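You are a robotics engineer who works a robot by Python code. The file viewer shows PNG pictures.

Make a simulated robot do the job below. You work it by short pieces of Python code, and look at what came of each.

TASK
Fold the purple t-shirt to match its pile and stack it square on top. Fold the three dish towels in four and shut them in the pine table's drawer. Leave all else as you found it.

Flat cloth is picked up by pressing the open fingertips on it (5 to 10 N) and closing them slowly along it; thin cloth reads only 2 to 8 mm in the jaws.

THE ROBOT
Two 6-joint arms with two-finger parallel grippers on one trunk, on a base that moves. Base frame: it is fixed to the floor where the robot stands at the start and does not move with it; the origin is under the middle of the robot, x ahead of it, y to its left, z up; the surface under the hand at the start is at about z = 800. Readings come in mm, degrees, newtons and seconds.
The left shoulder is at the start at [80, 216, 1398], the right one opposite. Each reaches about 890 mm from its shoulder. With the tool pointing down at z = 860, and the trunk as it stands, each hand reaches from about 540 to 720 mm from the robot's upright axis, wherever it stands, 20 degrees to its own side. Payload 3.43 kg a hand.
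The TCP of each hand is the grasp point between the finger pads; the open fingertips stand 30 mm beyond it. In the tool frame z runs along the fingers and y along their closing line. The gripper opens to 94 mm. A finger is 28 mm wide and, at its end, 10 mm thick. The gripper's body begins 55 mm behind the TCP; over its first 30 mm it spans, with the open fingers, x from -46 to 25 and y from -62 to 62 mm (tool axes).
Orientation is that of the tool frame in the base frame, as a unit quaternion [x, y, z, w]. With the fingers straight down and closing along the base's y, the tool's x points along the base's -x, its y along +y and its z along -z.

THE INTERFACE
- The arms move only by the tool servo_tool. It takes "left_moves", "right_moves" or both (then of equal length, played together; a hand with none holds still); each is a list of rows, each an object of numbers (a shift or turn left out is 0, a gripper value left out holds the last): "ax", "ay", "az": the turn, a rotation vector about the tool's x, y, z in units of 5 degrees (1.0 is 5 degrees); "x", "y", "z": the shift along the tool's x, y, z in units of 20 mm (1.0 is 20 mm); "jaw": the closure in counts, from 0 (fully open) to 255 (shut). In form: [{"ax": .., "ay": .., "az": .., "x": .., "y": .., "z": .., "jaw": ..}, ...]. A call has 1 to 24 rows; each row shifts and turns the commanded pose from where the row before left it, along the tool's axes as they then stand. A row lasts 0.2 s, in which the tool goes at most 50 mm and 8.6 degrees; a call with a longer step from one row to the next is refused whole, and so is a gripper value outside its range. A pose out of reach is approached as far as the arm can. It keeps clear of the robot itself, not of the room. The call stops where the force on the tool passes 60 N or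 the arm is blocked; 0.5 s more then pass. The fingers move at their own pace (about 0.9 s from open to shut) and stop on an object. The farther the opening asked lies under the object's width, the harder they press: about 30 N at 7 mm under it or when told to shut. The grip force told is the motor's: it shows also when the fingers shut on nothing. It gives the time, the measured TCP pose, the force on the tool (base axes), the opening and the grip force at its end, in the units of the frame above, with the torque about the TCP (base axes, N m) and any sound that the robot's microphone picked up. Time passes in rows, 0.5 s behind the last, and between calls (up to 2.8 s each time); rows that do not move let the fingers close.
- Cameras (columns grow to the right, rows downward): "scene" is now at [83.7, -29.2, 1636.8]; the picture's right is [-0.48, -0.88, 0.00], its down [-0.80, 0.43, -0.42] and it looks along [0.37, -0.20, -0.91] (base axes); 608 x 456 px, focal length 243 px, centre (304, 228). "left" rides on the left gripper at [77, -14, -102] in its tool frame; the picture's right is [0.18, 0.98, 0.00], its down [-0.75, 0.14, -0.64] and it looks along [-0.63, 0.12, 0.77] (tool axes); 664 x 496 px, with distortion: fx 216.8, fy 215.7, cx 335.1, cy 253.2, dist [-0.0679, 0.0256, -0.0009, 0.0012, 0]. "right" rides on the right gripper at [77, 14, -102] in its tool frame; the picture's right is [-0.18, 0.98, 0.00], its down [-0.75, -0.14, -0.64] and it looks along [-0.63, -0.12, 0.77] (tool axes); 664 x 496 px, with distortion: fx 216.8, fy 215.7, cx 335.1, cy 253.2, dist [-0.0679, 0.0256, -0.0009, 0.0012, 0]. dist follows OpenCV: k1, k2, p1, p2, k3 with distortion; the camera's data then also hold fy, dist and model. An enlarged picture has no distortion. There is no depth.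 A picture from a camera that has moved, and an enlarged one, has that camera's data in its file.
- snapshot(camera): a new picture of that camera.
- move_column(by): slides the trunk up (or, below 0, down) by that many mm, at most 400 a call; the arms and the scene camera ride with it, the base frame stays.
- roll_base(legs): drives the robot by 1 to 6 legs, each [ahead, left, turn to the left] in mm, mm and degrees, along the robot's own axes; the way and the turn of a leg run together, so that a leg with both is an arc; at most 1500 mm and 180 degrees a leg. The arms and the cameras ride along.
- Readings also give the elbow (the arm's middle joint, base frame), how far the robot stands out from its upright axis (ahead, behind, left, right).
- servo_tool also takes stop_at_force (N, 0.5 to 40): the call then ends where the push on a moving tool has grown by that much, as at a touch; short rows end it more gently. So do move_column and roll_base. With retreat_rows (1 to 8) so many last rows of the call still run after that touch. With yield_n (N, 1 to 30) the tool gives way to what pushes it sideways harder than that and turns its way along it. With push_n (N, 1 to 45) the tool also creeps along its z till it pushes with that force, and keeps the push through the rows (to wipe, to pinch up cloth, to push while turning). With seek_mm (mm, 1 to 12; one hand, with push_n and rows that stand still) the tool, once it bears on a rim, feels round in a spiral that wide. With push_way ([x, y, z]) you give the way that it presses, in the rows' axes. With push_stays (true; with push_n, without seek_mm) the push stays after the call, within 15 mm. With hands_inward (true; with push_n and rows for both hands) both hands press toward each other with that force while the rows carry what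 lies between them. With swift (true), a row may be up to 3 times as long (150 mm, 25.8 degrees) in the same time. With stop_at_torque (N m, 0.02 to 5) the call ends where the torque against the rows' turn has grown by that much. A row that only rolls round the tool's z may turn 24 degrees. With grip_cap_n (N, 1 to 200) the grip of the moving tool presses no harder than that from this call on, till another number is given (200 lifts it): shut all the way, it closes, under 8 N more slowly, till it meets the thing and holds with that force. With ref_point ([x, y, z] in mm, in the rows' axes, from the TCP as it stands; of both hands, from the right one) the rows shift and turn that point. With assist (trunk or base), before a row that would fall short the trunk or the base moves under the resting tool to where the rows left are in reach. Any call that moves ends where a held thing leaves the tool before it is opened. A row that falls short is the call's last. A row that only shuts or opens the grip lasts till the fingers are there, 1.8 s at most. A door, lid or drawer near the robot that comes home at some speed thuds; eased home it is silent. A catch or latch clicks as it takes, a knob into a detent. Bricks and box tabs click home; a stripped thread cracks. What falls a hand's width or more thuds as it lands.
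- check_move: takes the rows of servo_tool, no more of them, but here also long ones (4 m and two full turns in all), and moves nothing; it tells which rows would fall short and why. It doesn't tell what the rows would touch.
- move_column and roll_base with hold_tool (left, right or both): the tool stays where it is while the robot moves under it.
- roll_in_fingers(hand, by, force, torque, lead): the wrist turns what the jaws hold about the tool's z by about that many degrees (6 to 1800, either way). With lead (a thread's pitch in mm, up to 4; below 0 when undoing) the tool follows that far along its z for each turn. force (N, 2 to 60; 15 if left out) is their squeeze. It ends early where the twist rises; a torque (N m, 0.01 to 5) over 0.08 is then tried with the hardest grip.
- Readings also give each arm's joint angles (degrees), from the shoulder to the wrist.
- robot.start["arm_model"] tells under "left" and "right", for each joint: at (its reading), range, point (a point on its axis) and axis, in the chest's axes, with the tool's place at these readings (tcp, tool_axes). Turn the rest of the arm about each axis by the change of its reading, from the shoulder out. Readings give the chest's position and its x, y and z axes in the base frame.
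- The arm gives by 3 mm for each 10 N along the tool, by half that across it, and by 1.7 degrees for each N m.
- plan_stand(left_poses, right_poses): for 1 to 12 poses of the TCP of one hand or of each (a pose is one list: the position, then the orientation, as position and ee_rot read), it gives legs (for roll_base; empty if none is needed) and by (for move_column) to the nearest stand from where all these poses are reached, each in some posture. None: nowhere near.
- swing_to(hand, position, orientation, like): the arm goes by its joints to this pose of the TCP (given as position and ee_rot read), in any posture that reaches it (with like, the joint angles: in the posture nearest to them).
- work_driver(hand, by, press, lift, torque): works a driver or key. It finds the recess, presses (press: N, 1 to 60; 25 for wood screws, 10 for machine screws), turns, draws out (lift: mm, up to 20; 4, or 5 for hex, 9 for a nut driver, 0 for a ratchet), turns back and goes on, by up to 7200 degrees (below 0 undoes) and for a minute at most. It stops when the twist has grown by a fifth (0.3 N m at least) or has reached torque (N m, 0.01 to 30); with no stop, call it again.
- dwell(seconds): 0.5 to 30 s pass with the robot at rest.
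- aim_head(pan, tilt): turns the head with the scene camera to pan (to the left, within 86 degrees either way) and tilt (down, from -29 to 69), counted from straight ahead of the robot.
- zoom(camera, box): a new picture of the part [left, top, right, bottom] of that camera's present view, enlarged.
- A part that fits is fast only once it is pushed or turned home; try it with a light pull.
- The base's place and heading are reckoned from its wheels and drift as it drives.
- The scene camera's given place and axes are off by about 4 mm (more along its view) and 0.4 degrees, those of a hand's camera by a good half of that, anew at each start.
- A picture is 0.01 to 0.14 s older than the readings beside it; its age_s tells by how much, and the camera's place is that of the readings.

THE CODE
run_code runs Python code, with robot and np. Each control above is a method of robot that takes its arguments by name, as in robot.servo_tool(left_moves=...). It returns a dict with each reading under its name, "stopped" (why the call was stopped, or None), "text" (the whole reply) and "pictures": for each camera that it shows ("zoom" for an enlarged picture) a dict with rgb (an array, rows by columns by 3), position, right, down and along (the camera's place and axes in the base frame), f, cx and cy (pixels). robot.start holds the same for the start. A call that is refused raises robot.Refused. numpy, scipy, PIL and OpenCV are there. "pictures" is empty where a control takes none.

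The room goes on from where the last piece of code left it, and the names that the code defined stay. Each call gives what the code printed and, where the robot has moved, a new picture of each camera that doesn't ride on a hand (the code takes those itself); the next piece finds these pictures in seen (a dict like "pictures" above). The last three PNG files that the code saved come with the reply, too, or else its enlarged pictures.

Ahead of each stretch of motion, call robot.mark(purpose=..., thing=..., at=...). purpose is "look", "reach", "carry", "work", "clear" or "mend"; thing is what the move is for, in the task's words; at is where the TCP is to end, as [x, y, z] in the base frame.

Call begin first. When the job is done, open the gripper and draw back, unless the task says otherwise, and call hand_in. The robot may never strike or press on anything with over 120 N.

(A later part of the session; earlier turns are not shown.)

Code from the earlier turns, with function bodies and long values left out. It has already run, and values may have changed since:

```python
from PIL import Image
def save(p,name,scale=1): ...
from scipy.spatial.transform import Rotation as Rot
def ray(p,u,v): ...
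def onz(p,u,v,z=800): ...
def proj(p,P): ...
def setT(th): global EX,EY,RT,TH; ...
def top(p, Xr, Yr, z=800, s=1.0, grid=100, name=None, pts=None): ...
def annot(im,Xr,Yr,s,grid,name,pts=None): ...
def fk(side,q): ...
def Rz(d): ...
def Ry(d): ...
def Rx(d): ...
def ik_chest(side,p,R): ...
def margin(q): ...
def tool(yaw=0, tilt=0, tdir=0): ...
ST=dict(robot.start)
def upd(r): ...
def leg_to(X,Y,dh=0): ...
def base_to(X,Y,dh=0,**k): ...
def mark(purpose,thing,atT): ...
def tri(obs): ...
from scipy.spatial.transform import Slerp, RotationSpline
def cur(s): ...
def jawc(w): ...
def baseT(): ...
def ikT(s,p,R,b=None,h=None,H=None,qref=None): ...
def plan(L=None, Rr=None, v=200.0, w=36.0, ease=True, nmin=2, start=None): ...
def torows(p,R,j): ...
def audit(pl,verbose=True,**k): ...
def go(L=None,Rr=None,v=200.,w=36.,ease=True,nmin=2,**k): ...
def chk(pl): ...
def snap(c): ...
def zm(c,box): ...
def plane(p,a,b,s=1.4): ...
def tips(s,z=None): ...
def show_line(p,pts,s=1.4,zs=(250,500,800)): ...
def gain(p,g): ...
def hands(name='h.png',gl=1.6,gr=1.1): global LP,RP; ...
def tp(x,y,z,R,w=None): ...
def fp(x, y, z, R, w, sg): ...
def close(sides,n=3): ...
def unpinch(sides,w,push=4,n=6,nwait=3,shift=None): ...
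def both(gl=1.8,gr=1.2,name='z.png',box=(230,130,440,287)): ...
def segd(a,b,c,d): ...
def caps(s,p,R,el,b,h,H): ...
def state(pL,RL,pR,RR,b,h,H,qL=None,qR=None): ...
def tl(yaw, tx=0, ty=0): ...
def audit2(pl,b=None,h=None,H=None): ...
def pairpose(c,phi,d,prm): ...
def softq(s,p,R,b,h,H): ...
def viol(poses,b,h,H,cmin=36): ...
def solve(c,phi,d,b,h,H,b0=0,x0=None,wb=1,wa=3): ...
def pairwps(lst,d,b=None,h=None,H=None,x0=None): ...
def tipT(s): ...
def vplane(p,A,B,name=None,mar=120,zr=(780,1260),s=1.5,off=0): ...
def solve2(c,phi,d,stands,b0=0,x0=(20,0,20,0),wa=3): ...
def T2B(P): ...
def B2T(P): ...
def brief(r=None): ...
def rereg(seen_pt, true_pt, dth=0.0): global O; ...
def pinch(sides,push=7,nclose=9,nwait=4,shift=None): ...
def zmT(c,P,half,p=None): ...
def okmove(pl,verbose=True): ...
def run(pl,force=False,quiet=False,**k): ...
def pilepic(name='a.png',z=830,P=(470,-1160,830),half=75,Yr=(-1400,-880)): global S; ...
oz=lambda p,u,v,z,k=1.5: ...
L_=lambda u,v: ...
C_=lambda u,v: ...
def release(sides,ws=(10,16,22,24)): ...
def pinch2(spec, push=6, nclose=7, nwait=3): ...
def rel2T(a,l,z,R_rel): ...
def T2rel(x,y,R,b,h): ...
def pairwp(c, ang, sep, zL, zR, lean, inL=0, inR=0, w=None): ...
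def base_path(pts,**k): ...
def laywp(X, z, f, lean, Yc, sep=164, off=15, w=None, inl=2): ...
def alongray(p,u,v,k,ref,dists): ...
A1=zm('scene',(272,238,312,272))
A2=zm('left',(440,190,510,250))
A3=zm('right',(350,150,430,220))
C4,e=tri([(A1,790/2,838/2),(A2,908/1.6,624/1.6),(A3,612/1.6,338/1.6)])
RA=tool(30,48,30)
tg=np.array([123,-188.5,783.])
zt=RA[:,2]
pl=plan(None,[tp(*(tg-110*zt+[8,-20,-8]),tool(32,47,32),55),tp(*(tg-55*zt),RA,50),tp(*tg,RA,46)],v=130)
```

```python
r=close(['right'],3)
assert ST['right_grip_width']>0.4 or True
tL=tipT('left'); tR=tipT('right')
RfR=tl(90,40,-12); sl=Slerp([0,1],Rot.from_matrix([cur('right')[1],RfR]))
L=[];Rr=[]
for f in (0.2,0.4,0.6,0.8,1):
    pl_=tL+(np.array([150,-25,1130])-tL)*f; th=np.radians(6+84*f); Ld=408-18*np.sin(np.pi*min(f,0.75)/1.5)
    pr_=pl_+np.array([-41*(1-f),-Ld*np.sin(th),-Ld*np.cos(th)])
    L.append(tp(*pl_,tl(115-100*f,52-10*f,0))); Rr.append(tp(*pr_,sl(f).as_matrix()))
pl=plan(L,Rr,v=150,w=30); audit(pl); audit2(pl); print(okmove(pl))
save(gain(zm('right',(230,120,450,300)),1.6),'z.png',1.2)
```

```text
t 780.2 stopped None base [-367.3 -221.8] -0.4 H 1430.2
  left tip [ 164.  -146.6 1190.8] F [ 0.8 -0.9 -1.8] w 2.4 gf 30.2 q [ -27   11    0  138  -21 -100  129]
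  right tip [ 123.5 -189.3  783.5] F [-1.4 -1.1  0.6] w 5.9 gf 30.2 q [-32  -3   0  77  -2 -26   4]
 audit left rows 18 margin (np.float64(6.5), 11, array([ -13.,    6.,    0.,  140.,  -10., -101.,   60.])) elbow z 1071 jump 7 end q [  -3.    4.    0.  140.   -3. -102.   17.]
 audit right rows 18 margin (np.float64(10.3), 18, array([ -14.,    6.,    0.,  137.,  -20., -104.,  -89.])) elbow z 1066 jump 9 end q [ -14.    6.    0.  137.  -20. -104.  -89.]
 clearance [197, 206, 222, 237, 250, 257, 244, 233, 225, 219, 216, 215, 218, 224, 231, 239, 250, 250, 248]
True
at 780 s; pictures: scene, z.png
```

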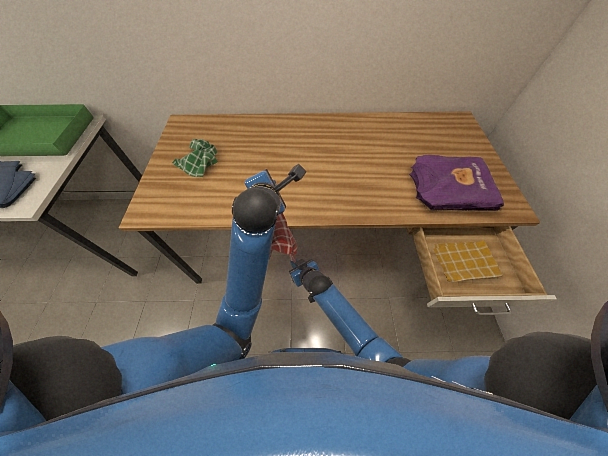

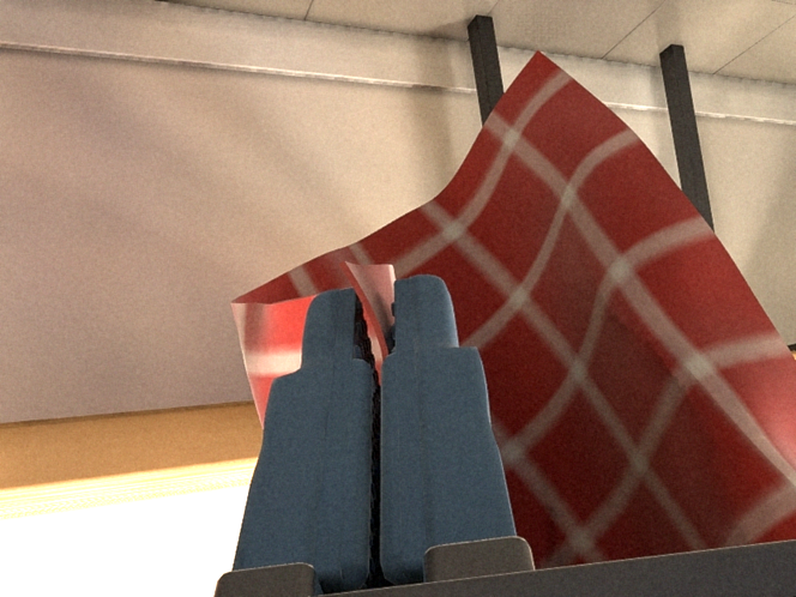

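```python
mark('work','the red dish towel',Rr[-1][0])
r=run(pl)
S=snap('scene'); A1=zmT('scene',(150,-222,980),95,S); save(gain(A1,1.4),'a1.png',2); hands('h.png',1.8,1.3)
```

```text
t 784.3 stopped None base [-367.3 -221.8] -0.4 H 1430.2
  left tip [ 149.3  -25.5 1130.5] F [ 0.3 -1.3 -1. ] w 2.4 gf 30.0 q [  -3    4    0  140   -2 -102   17]
  right tip [ 148.6 -413.8 1130.8] F [-0.7  1.3 -0.4] w 5.9 gf 29.4 q [ -14    6    0  137  -20 -104  -88]
  err left [-0.6 -0.5  0.5] 0.1
  err right [-1.5  1.1  0.7] 0.2
at 786 s; pictures: scene, a1.png, h.png
```

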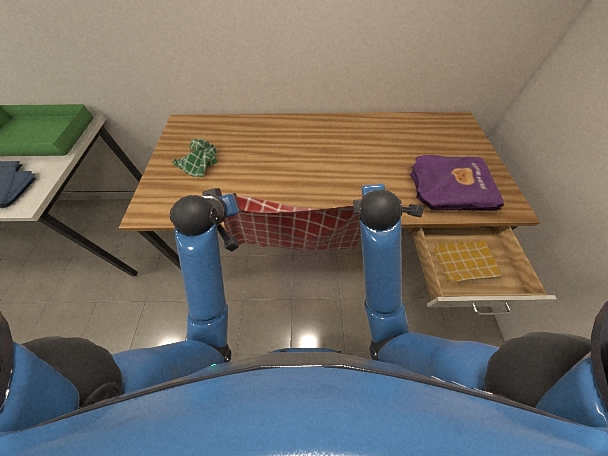

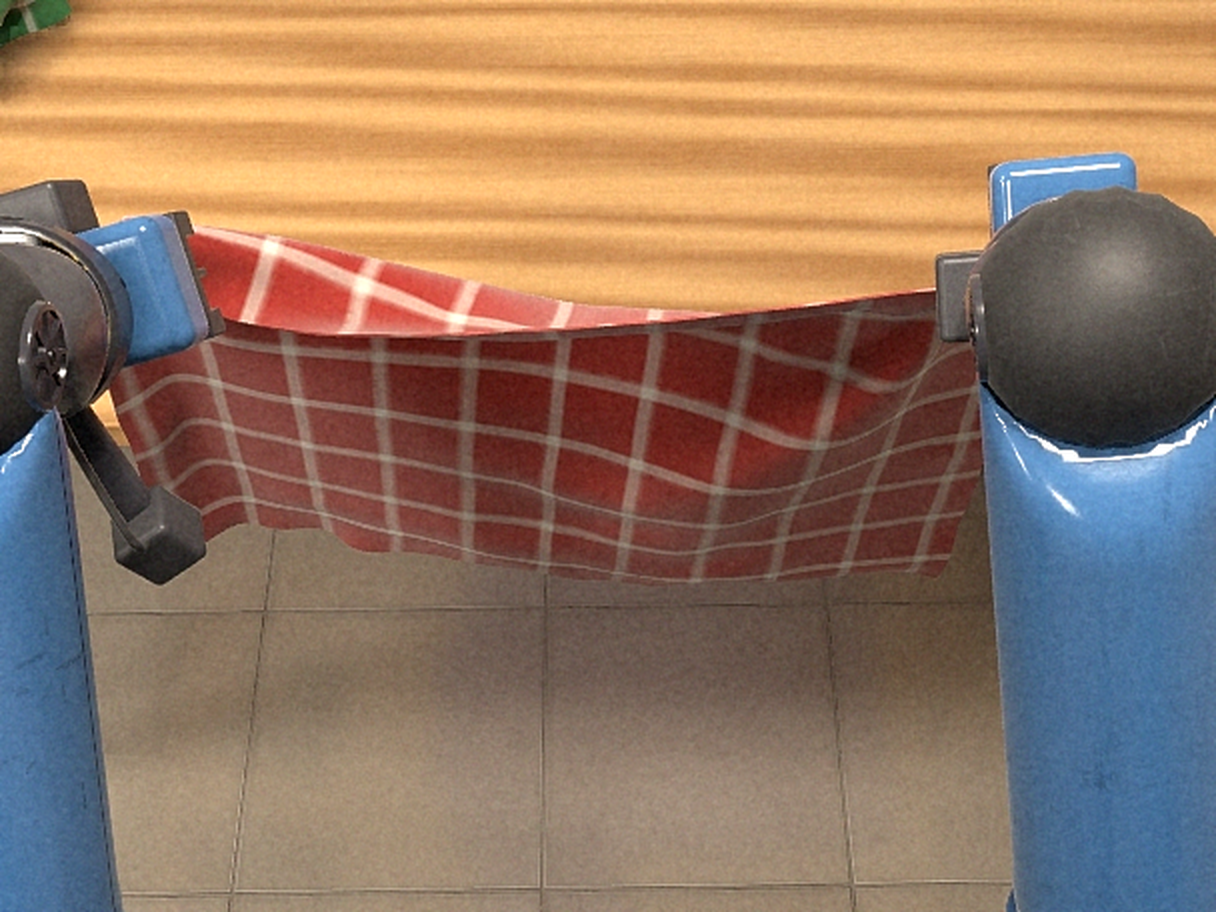

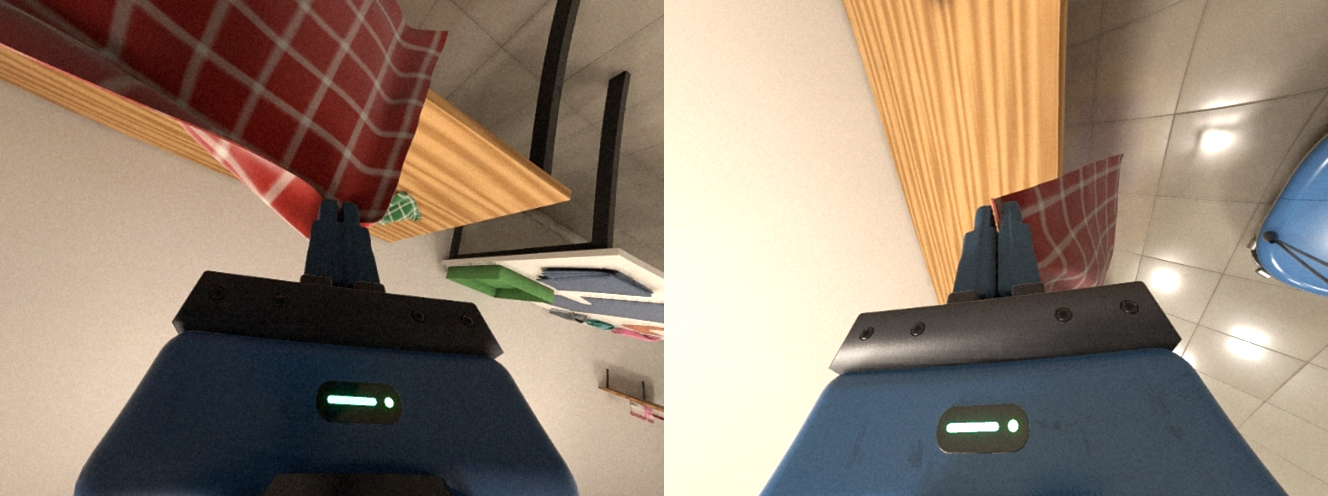

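```python
S=snap('scene'); A1=zmT('scene',(150,-222,980),95,S); RP=snap('right'); LP=snap('left')
save(gain(A1,1.4),'a1.png',1.5); Image.fromarray(np.hstack([gain(LP,1.8)['rgb'],gain(RP,1.3)['rgb']])).save('h.png')
print(tri([(A1,945/2,577/2),(RP,457,155)]))
for z in (790,810,830): print(z,oz(A1,945,577,z,2),oz(A1,550,572,z,2),oz(A1,250,525,z,2),oz(LP,447,32,z,1))
for X,z,ln in ((800,1160,45),(780,1120,45),(620,1040,35),(480,900,25),(375,812,15)):
    RLx=tl(8,ln,0); RRx=tl(90,ln,-10)
    s=state(tp(X,-30,z,RLx)[0],RLx,tp(X,-428,z,RRx)[0],RRx,np.array([10,-229.]),0,1430)
    print(X,z,None if s is None else (s[:3],s[3].astype(int).tolist(),s[4].astype(int).tolist()))
```

```text
(array([ 149.8, -421.1,  842.9]), [1.9, 1.9])
790 [ 174. -435.  790.] [ 180. -183.  790.] [216.  13. 790.] [207.  59. 790.]
810 [ 164. -430.  810.] [ 170. -184.  810.] [205.   7. 810.] [197.  53. 810.]
830 [ 154. -425.  830.] [ 160. -185.  830.] [194.   2. 830.] [187.  47. 830.]
800 1160 ((np.float64(35.5), np.float64(35.7), 259), [-2, 40, 0, 84, -1, -80, 9], [-6, 40, 0, 83, -13, -79, -87])
780 1120 ((np.float64(38.4), np.float64(38.5), 259), [-2, 34, 0, 87, -1, -77, 10], [-6, 35, 0, 86, -13, -76, -86])
620 1040 ((np.float64(25.6), np.float64(25.4), 259), [-2, 12, 0, 112, -1, -89, 10], [-8, 13, 0, 111, -14, -90, -86])
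480 900 ((np.float64(32.3), np.float64(33.5), 259), [-3, -10, 0, 115, -1, -80, 11], [-11, -9, 0, 113, -14, -82, -80])
375 812 ((np.float64(36.8), np.float64(37.6), 258), [-4, -21, 0, 110, -1, -75, 12], [-14, -19, 0, 109, -14, -77, -74])
at 787 s; pictures: a1.png, h.png
```

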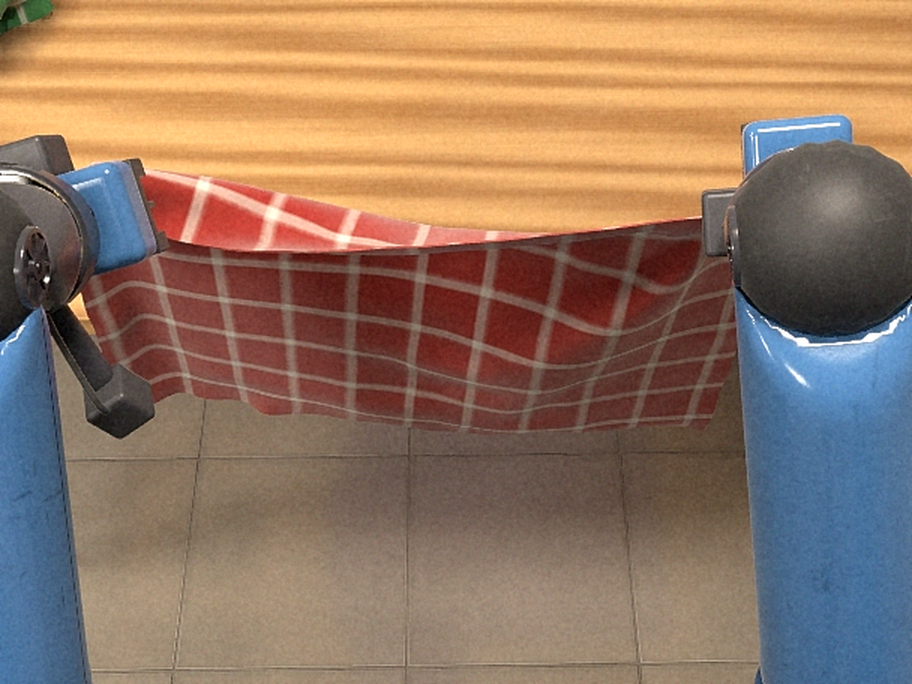

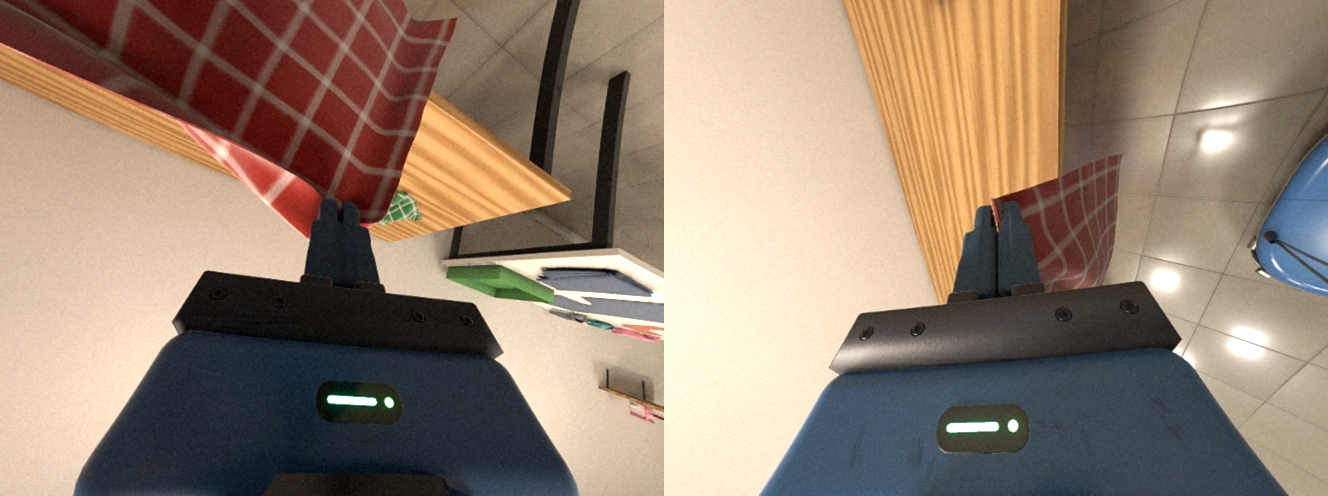

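```python
mark('carry','the red dish towel',[392,-423,840])
go([tp(200,-22,1152,tl(10,44,0))],[tp(205,-420,1145,tl(90,42,-12))],v=120,quiet=True)
r=base_to(10,-222,0); brief(r)
b,h=baseT(); yl=-22+(b[1]+222)*0; 
P=[(785,1150,45,45),(782,1112,45,45),(730,1085,42,43),(640,1020,33,38),(540,935,22,32),(450,860,12,28),(388,820,6,26),(368,809,4,25)]
L=[tp(X,-22,z,tl(10-8*i/7,a,0)) for i,(X,z,a,c) in enumerate(P)]
Rr=[tp(X+5+15*i/7,-421,z-6*(1-i/7),tl(90,c,-12)) for i,(X,z,a,c) in enumerate(P)]
pl=plan(L,Rr,v=170); audit(pl); print(okmove(pl))
r=run(pl)
S=snap('scene'); A1=zmT('scene',(520,-222,800),95,S); save(gain(A1,1.2),'a1.png',1.6); both(1.8,1.3,'z.png',(170,90,500,337))
```

```text
t 792.2 stopped None base [   4.5 -219. ] 0.1 H 1430.2
  left tip [ 572.2  -12.2 1151.4] F [ 0.2 -1.5 -0.9] w 2.4 gf 29.5 q [  -2   12    0  133   -2 -101   11]
  right tip [ 581.9 -410.3 1144.4] F [-0.   0.1  1.3] w 5.9 gf 29.6 q [ -11   14    0  128  -19 -101  -90]
 audit left rows 27 margin (np.float64(14.4), 0, array([  -2.,   12.,    0.,  133.,   -2., -101.,   11.])) elbow z 1066 jump 9 end q [ -4. -14.   0. 106.  -0. -88.   6.]
 audit right rows 27 margin (np.float64(14.2), 0, array([ -11.,   14.,    0.,  128.,  -18., -101.,  -90.])) elbow z 1066 jump 9 end q [-16. -22.   0. 107. -20. -65. -68.]
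True
t 799.2 stopped None base [   4.2 -219. ] 0.0 H 1430.2
  left tip [366.9 -21.7 809.7] F [ 0.   1.  -0.2] w 2.4 gf 30.4 q [ -4 -14   0 106   0 -88   6]
  right tip [ 386.7 -421.4  809.8] F [ 1.2 -0.   2. ] w 5.9 gf 30.5 q [-16 -22   0 107 -20 -66 -68]
  err left [-1.   0.3  0.7] 0.2
  err right [-1.3 -0.5  0.8] 0.2
at 799 s; pictures: scene, a1.png, z.png
```

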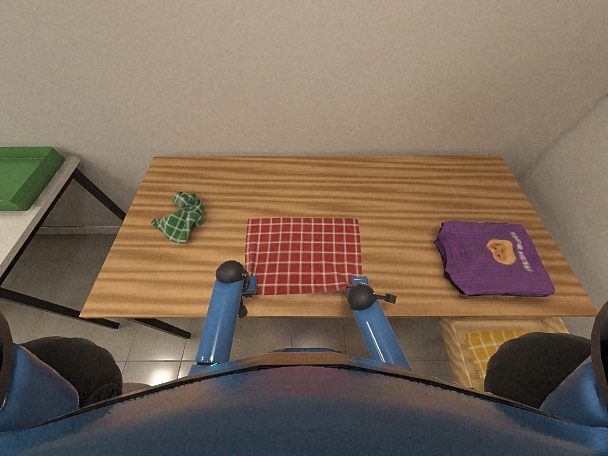

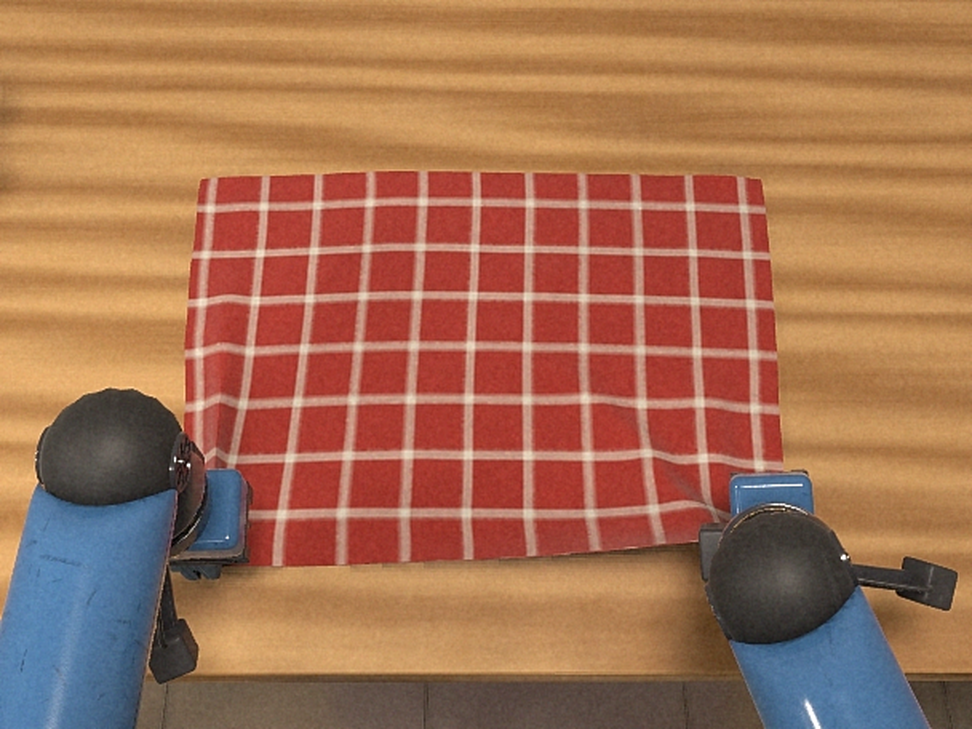

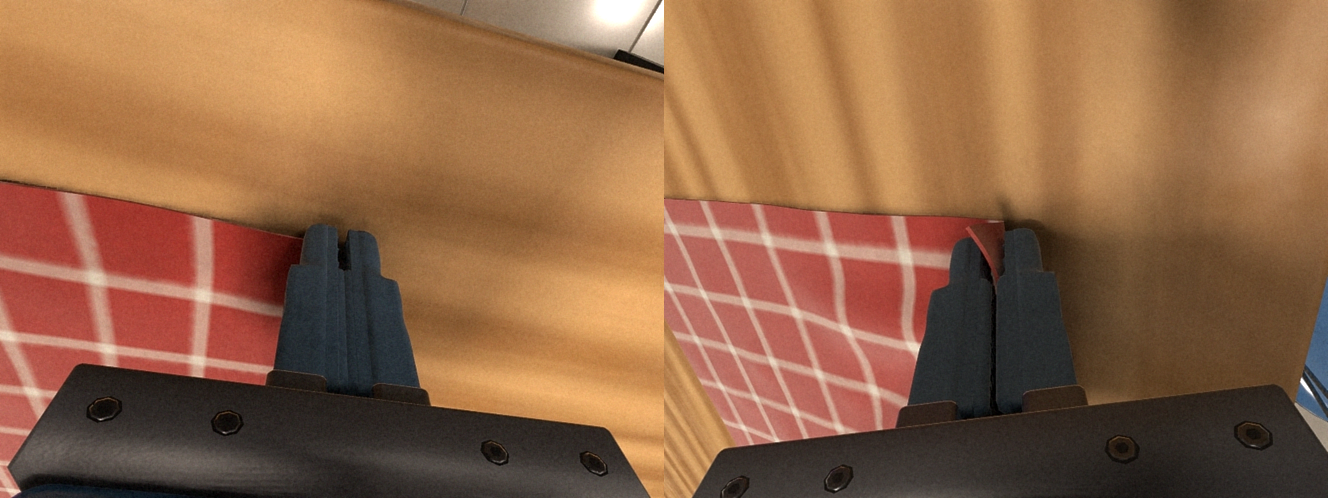

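```python
mark('clear','the red dish towel',[335,-430,900])
RLc=cur('left')[1]; RRc=cur('right')[1]
L=[tp(367,-19,807,RLc,14),tp(367,-10,806,RLc,30),tp(367,25,806,RLc,36),tp(367,50,812,RLc,40),tp(372,55,870,tl(-10,3,0),45)]
Rr=[tp(384,-421,809,RRc,14),tp(376,-421,810,RRc,30),tp(345,-423,810,RRc,36),tp(325,-425,818,tl(90,22,-10),40),tp(325,-425,870,tl(80,15,-5),45)]
pl=plan(L[:4],Rr[:4],v=45); 
r=run(pl,quiet=True)
r=go(L[4:],Rr[4:],v=150)
S=snap('scene'); A1=zmT('scene',(520,-222,800),95,S); top(A1,(280,760),(-520,100),802,1.6,50,'t1.png'); both(1.8,1.3,'z.png',(170,90,500,337))
```

```text
t 803.1 stopped None base [   4.2 -219. ] 0.0 H 1430.2
  left tip [371.7  55.  869.8] F [ 0.3  0.3 -0.5] w 44.4 gf 0.0 q [  12  -12    0  115    1 -100  -22]
  right tip [ 324.7 -425.   869.9] F [-0.3 -0.1 -0.9] w 44.4 gf 0.0 q [ -9 -28   0 125  -7 -83 -71]
  err left [-0.4  0.  -0.2] 0.2
  err right [-0.2 -0.  -0.1] 0.3
at 803 s; pictures: scene, t1.png, z.png
```

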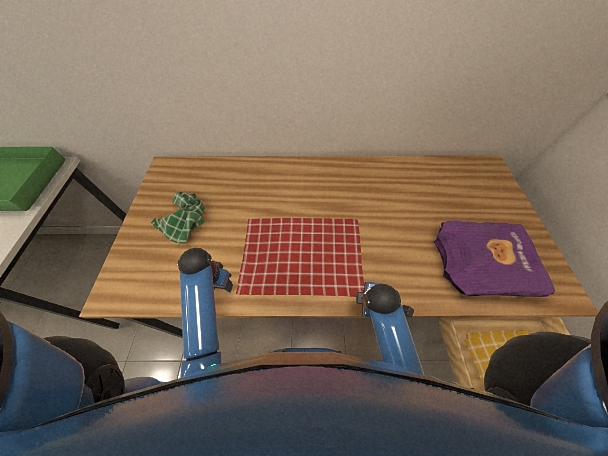

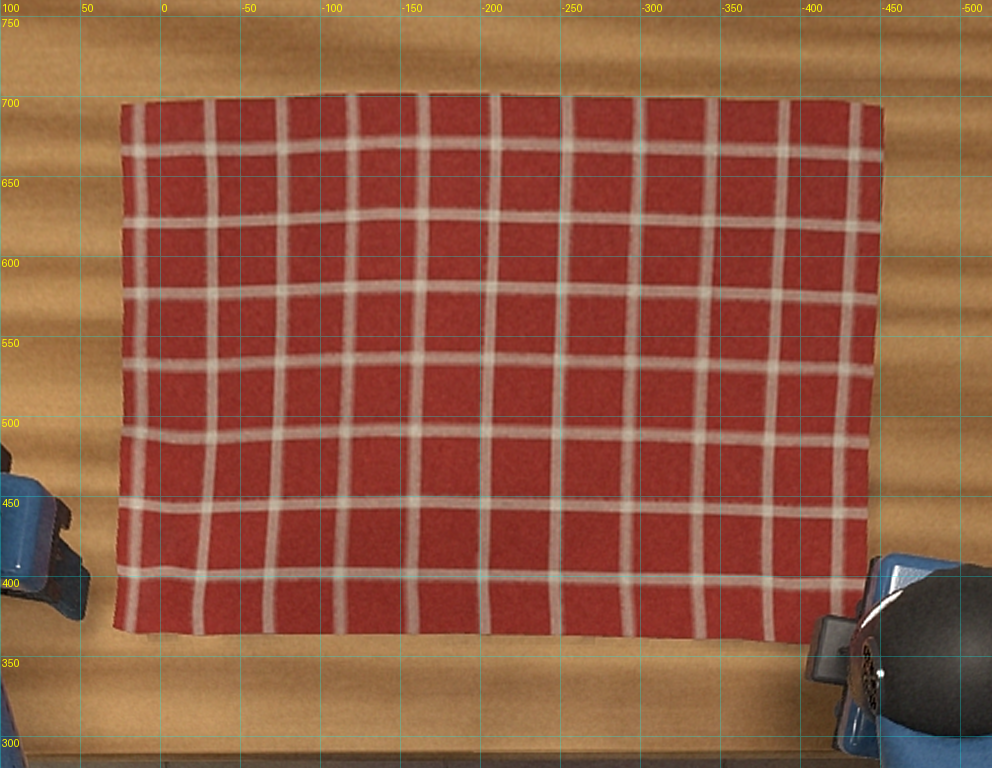

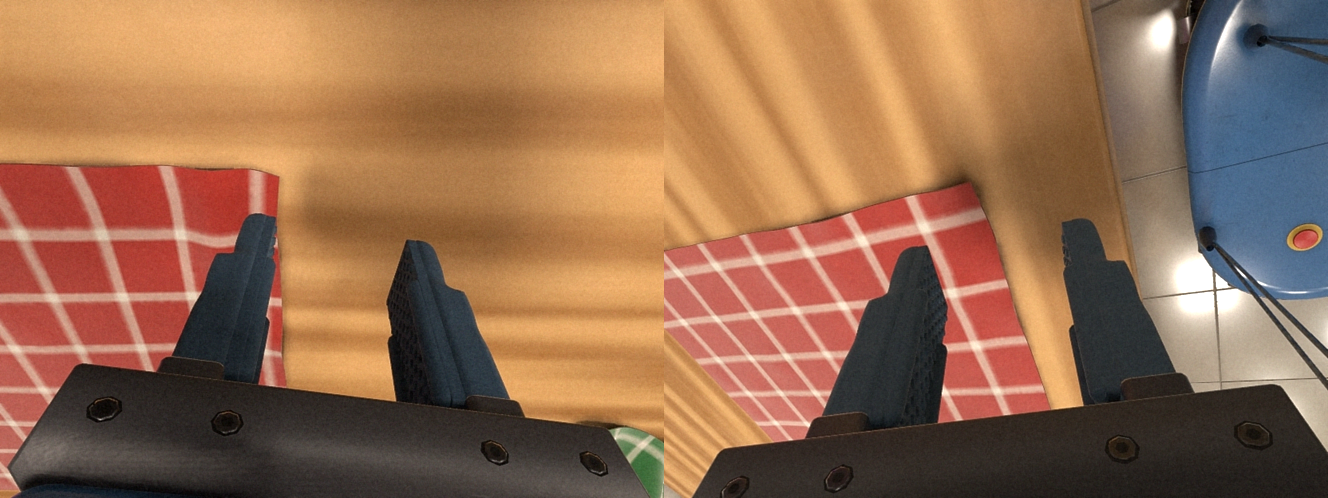

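```python
bY=np.array([78,-20.])
aL=T2rel(674,-213,tl(-180),bY,-29); aR=T2rel(390,-208,tl(0),bY,-29)
pL,RL=rel2T(aL[0],aL[1],870,aL[2]); pR,RR=rel2T(aR[0],aR[1],870,aR[2])
mark('reach','the red dish towel',[390,-208,830])
tL=tipT('left'); tR=tipT('right')
pl=plan([tp(*((tL+pL)/2+[0,15,5]),tl(-80,2,0),50),tp(*pL,RL,54)],[tp(*((tR+pR)/2),tl(55,7,-2),50),tp(*pR,RR,54)],v=220,w=42); audit(pl); audit2(pl)
r=run(pl,quiet=True)
r=base_to(78,-20,-29); brief(r)
S=snap('scene'); hands('h.png',1.7,1.1)
top(gain(LP,1.5),(480,760),(-500,80),802,1.6,50,'t1.png'); top(RP,(270,550),(-500,80),802,1.6,50,'t2.png')
```

```text
audit left rows 18 margin (np.float64(13.5), 6, array([   3.,    1.,    0.,  103.,    0., -102.,  -59.])) elbow z 1066 jump 7 end q [ -10.   33.    0.   57.   -0.  -89. -141.]
 audit right rows 18 margin (np.float64(11.6), 18, array([ -35.,   -1.,    0.,  104.,   -0., -103.,    6.])) elbow z 1066 jump 6 end q [ -35.   -1.    0.  104.   -0. -103.    6.]
 clearance [315, 315, 315, 308, 295, 281, 267, 253, 238, 224, 208, 191, 175, 159, 142, 126, 110, 95, 88]
t 809.5 stopped None base [ 78.5 -22.6] -29.1 H 1430.2
  left tip [ 675.3 -212.   869.4] F [0.6 0.4 0. ] w 54.6 gf 0.0 q [ -10   33    0   57    0  -89 -141]
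  right tip [ 391.6 -208.8  869.6] F [-0.8 -1.  -0.2] w 53.5 gf 0.0 q [ -35    0    0  104    0 -104    6]
at 810 s; pictures: scene, h.png, t1.png, t2.png
```

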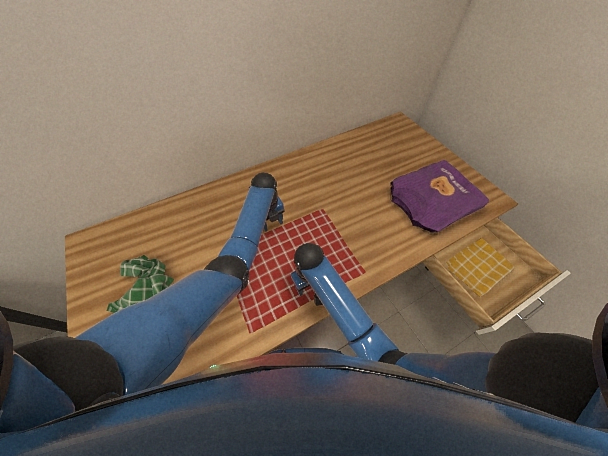

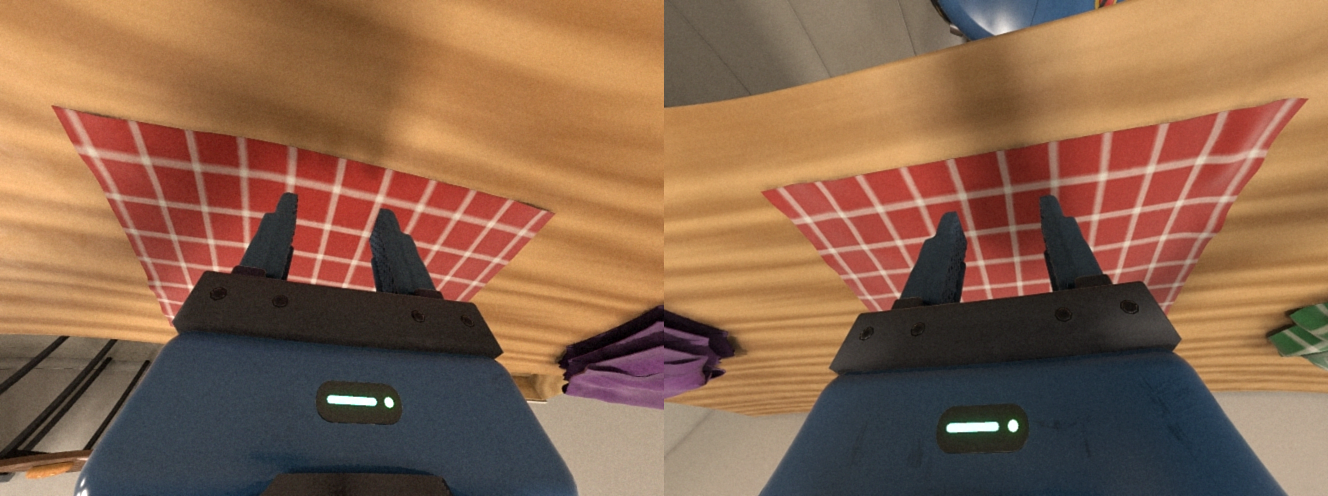

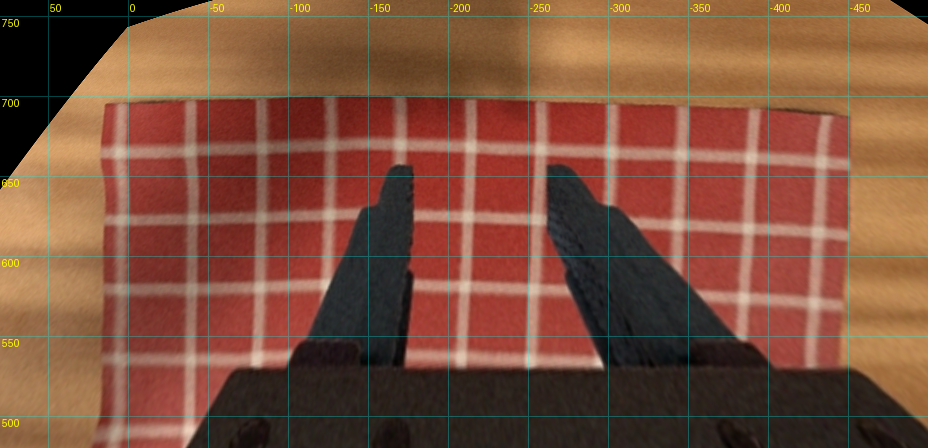

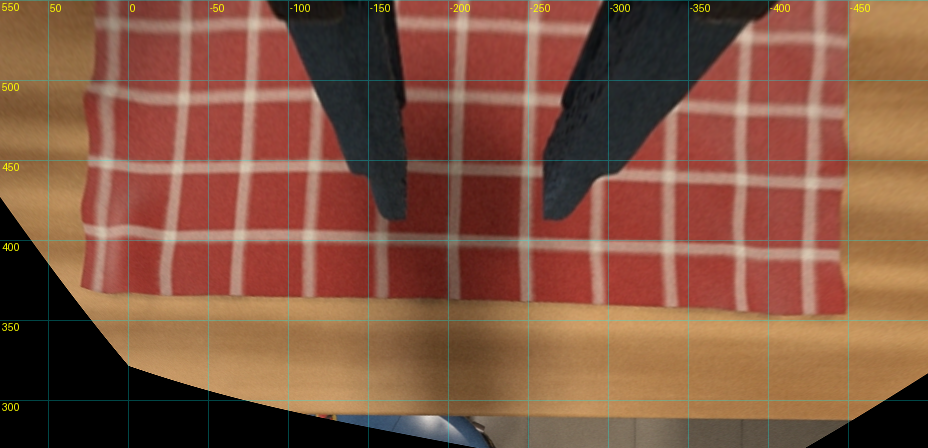

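```python
RL=tl(-182); RR=tl(-2)
r=go([tp(673,-217,835,RL,54),tp(673,-217,805,RL,54)],[tp(389,-208,835,RR,54),tp(389,-208,805,RR,54)],v=130,quiet=True)
r=pinch(['left','right'],push=7,nclose=9,nwait=3)
both(1.8,1.2,'z.png',(200,110,470,312))
path=[(-225,870,0,0,2),(-290,960,8,3,10),(-370,1030,18,8,16),(-400,1045,22,10,17),(-395,1015,22,8,14),(-350,995,22,6,11),(-280,950,24,3,6),(-215,885,27,0,2),(-165,830,30,0,0),(-140,812,32,0,0)]
def inl(path,xl=673,xr=389,dy=9):
    return [tp(xl,Y-dy*(1-i/(len(path)-1))/2,z,tl(-180,a,-ln)) for i,(Y,z,ln,a,c) in enumerate(path)],[tp(xr,Y+dy*(1-i/(len(path)-1))/2,z,tl(0,c,-ln)) for i,(Y,z,ln,a,c) in enumerate(path)]
L,Rr=inl(path)
pl=plan(L,Rr,v=150); audit(pl); audit2(pl)
```

```text
t 816.8 stopped None base [ 78.4 -22.7] -29.2 H 1430.2
  left tip [ 673.1 -219.1  801.4] F [ 1.4 -0.3  5.1] w 2.4 gf 30.0 q [ -11   39    0   32    0  -71 -143]
  right tip [ 387.9 -208.3  801.4] F [ 2.5 -1.3  7. ] w 2.4 gf 30.5 q [-35  -1   0  92   0 -91   8]
 audit left rows 24 margin (np.float64(3.8), 24, array([  10.,   16.,    0.,   66.,   32.,  -73., -168.])) elbow z 1092 jump 8 end q [  10.   16.    0.   66.   32.  -73. -168.]
 audit right rows 24 margin (np.float64(3.9), 9, array([ -23.,   -3.,    0.,  131.,  -14., -111.,  -14.])) elbow z 1066 jump 8 end q [ -63.   11.    0.   73.  -27. -102.   33.]
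 clearance [106, 100, 96, 95, 99, 107, 116, 120, 123, 127, 132, 138, 139, 131, 121, 110, 98, 85, 73, 61, 49, 39, 32, 26, 23]
at 817 s; pictures: scene, z.png
```

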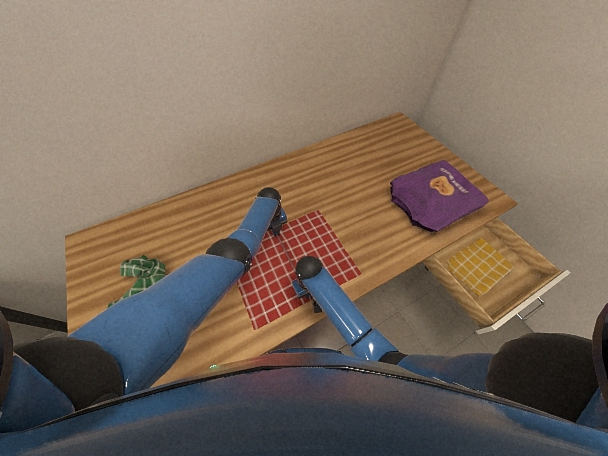

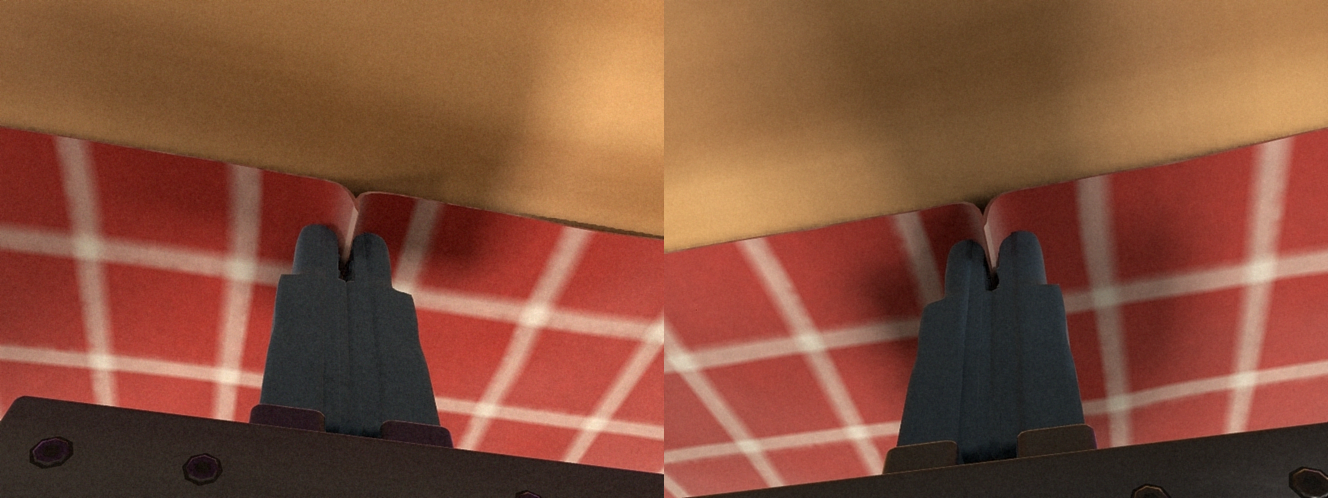

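```python
path=[(-232,875,0,0,2),(-310,965,9,3,10),(-410,1030,19,8,15),(-450,1042,24,10,15),(-445,1015,24,8,12),(-400,995,24,6,9),(-330,950,24,3,5),(-265,885,25,0,2),(-215,830,26,0,0),(-192,811,27,0,0)]
L,Rr=inl(path)
pl=plan(L,Rr,v=150); audit(pl); audit2(pl)
mark('work','the red dish towel',Rr[-1][0])
r=go(L[:4],Rr[:4],v=150)
S=snap('scene'); save(gain(zmT('scene',(530,-450,930),80,S),1.3),'z2.png',1.5); hands('h.png',1.8,1.3)
```

```text
audit left rows 25 margin (np.float64(12.5), 25, array([   2.,   21.,    0.,   61.,   25.,  -70., -159.])) elbow z 1104 jump 7 end q [   2.   21.    0.   61.   25.  -70. -159.]
 audit right rows 25 margin (np.float64(4.1), 9, array([ -20.,   -3.,    0.,  129.,  -13., -111.,  -15.])) elbow z 1066 jump 6 end q [-55.   5.   0.  82. -25. -99.  24.]
 clearance [106, 100, 97, 97, 101, 108, 116, 125, 130, 135, 140, 146, 147, 141, 134, 125, 117, 109, 100, 91, 83, 75, 68, 62, 57, 55]
t 820.0 stopped None base [ 78.3 -22.8] -29.2 H 1430.2
  left tip [ 674.5 -453.  1037.7] F [-0.7 -0.3 -0.8] w 2.4 gf 30.1 q [ -23   50    0   50    7  -76 -128]
  right tip [ 388.5 -447.2 1040. ] F [ 1.2 -0.8  0.4] w 2.4 gf 29.9 q [  -9    0    0  130  -18 -107  -28]
  err left [ 1.8 -0.  -4.3] 0.7
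  err right [-0.4 -0.2 -2. ] 0.3
at 821 s; pictures: scene, z2.png, h.png
```

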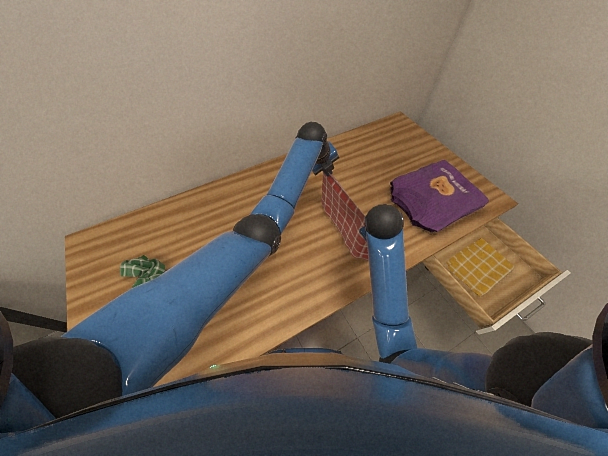

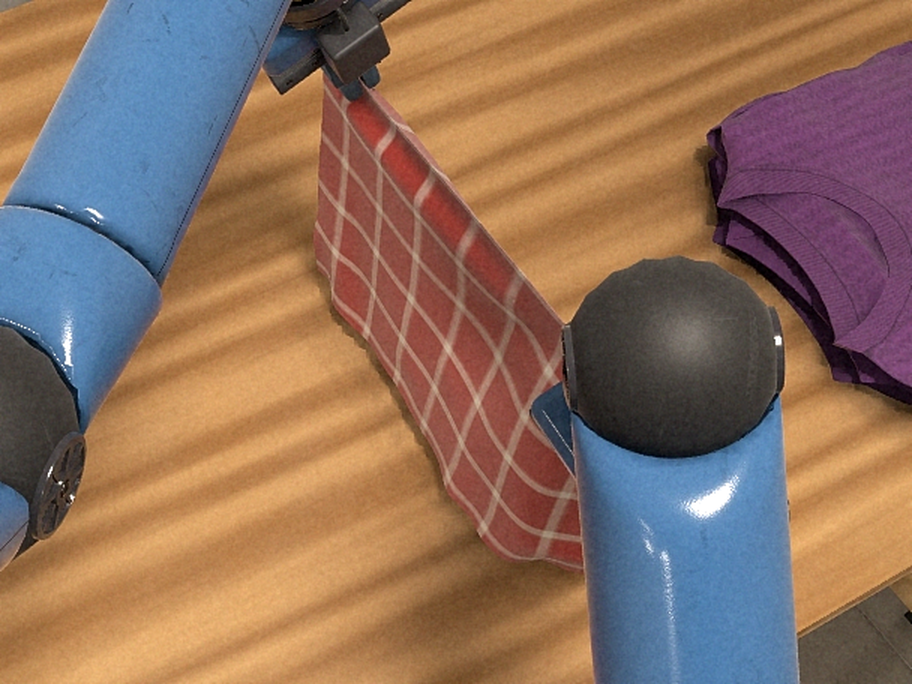

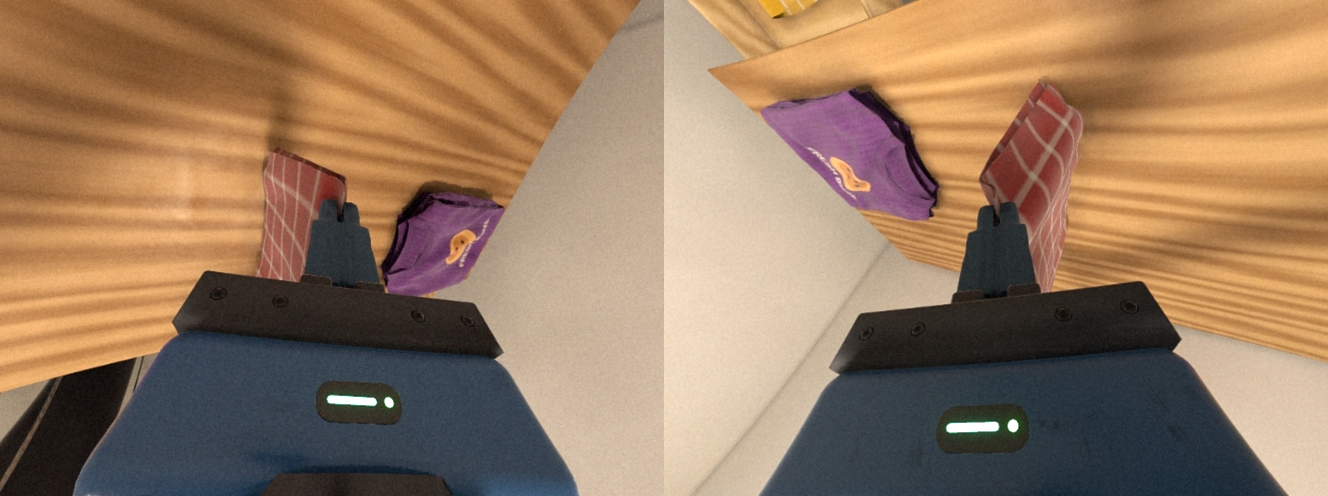

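```python
r=go(L[4:],Rr[4:],v=140)
S=snap('scene'); A1=zmT('scene',(530,-300,800),80,S); save(gain(A1,1.2),'z2.png',1.5); hands('h.png',1.8,1.3)
```

```text
t 826.1 stopped None base [ 78.4 -22.7] -29.2 H 1430.2
  left tip [ 673.6 -191.1  812.1] F [ 1.3 -0.5  0.4] w 2.4 gf 30.0 q [   2   21    0   61   25  -70 -159]
  right tip [ 389.5 -192.1  811. ] F [ 1.5 -0.4  1.5] w 2.4 gf 30.2 q [-54   5   0  83 -25 -99  24]
  err left [0.5 0.7 1.2] 0.4
  err right [ 0.4 -0.1 -0. ] 0.3
at 826 s; pictures: scene, z2.png, h.png
```

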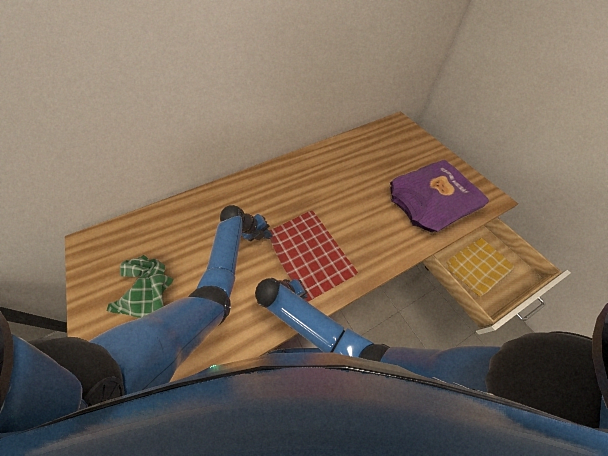

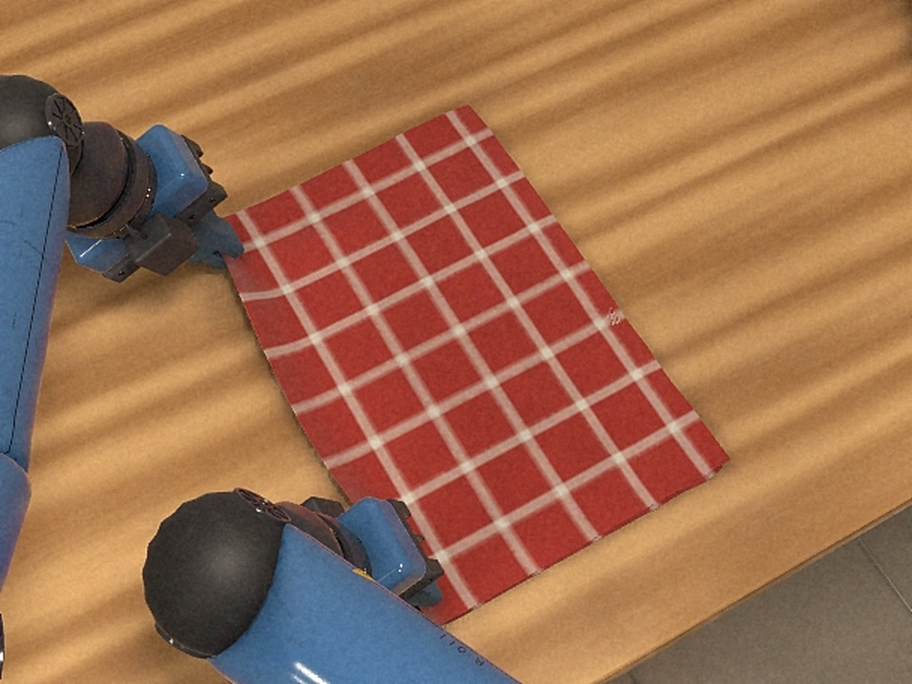

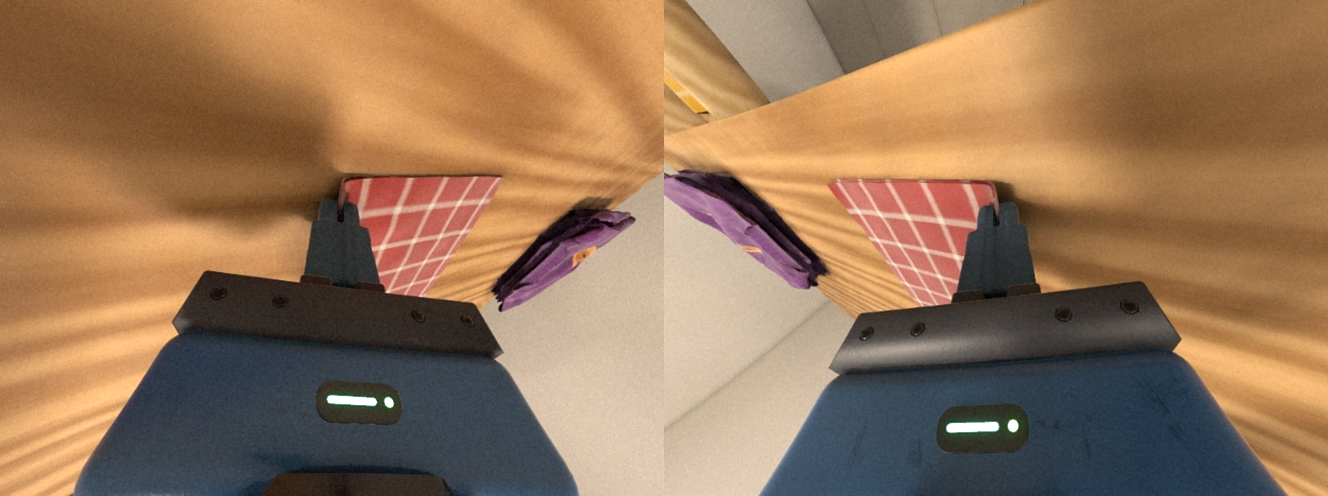

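```python
mark('clear','the red dish towel',[389,-150,850])
def pr(Y,z,ln,w): return tp(673.5,Y,z,tl(-180,0,-ln),w),tp(389.5,Y,z,tl(0,0,-ln),w)
W=[pr(-190,811,24,14),pr(-183,810,16,26),pr(-160,808,8,30),pr(-145,810,4,30)]
pl=plan([w[0] for w in W],[w[1] for w in W],v=45,w=20); audit2(pl); run(pl,quiet=True)
mark('reach','the red dish towel',[531,-372,830])
L=[];Rr=[]
for f,z in ((0.05,845),(0.35,880),(0.7,885),(1,875)):
    c=np.array([531,-145])+np.array([0,-143])*f; sep=284+(175-284)*f
    l,r_=pairwp(c,90*f,sep,z,z,0,0,0,30+(88-30)*f); L.append(l); Rr.append(r_)
pl=plan(L,Rr,v=180,w=40); audit(pl); audit2(pl); print(okmove(pl))
```

```text
clearance [55, 56, 59, 63, 66, 66, 67, 67, 67]
 audit left rows 13 margin (np.float64(11.8), 10, array([ -14.,   11.,    0.,   92.,    0., -103.,  -66.])) elbow z 1082 jump 11 end q [ -21.   12.    0.   90.    0. -101.  -40.]
 audit right rows 13 margin (np.float64(10.7), 5, array([ -28.,    5.,    0.,  100.,   -0., -104.,  -33.])) elbow z 1068 jump 13 end q [ -15.   25.    0.   71.   -0.  -96. -104.]
 clearance [66, 71, 86, 103, 121, 134, 138, 130, 120, 112, 104, 94, 84, 79]
True
at 828 s; pictures: scene
```

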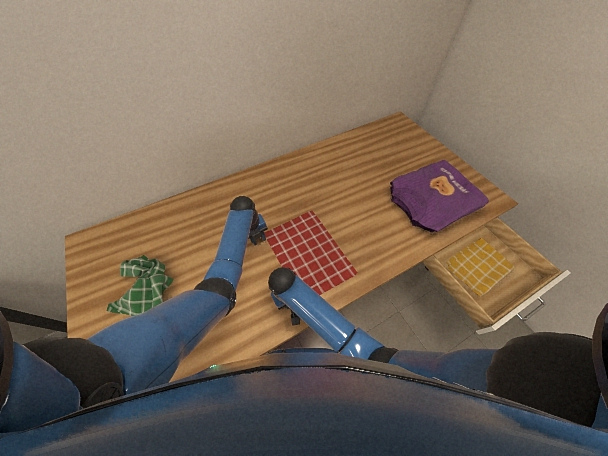

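```python
S=snap('scene'); A1=zmT('scene',(530,-290,800),70,S); top(A1,(330,730),(-460,-110),803,2,50,'t0.png')
r=run(pl)
hands('h.png',1.7,1.1)
a=top(gain(LP,1.5),(330,730),(-300,-110),803,2); b_=top(RP,(330,730),(-460,-300),803,2)
annot(np.hstack([a,b_]),(330,730),(-460,-110),2,50,'t1.png',None)
```

```text
t 831.5 stopped None base [ 78.3 -22.8] -29.2 H 1430.2
  left tip [ 531.2 -201.1  875. ] F [ 0.1 -0.1  0. ] w 88.5 gf 0.0 q [ -21   12    0   89    0 -101  -40]
  right tip [ 531.5 -375.3  876.5] F [ 0.3 -1.4  0.8] w 88.5 gf 0.1 q [ -14   24    0   72    0  -96 -105]
  err left [ 0.3 -0.6  0. ] 0.3
  err right [0.4 0.3 1.5] 0.5
at 832 s; pictures: scene, t0.png, h.png, t1.png
```

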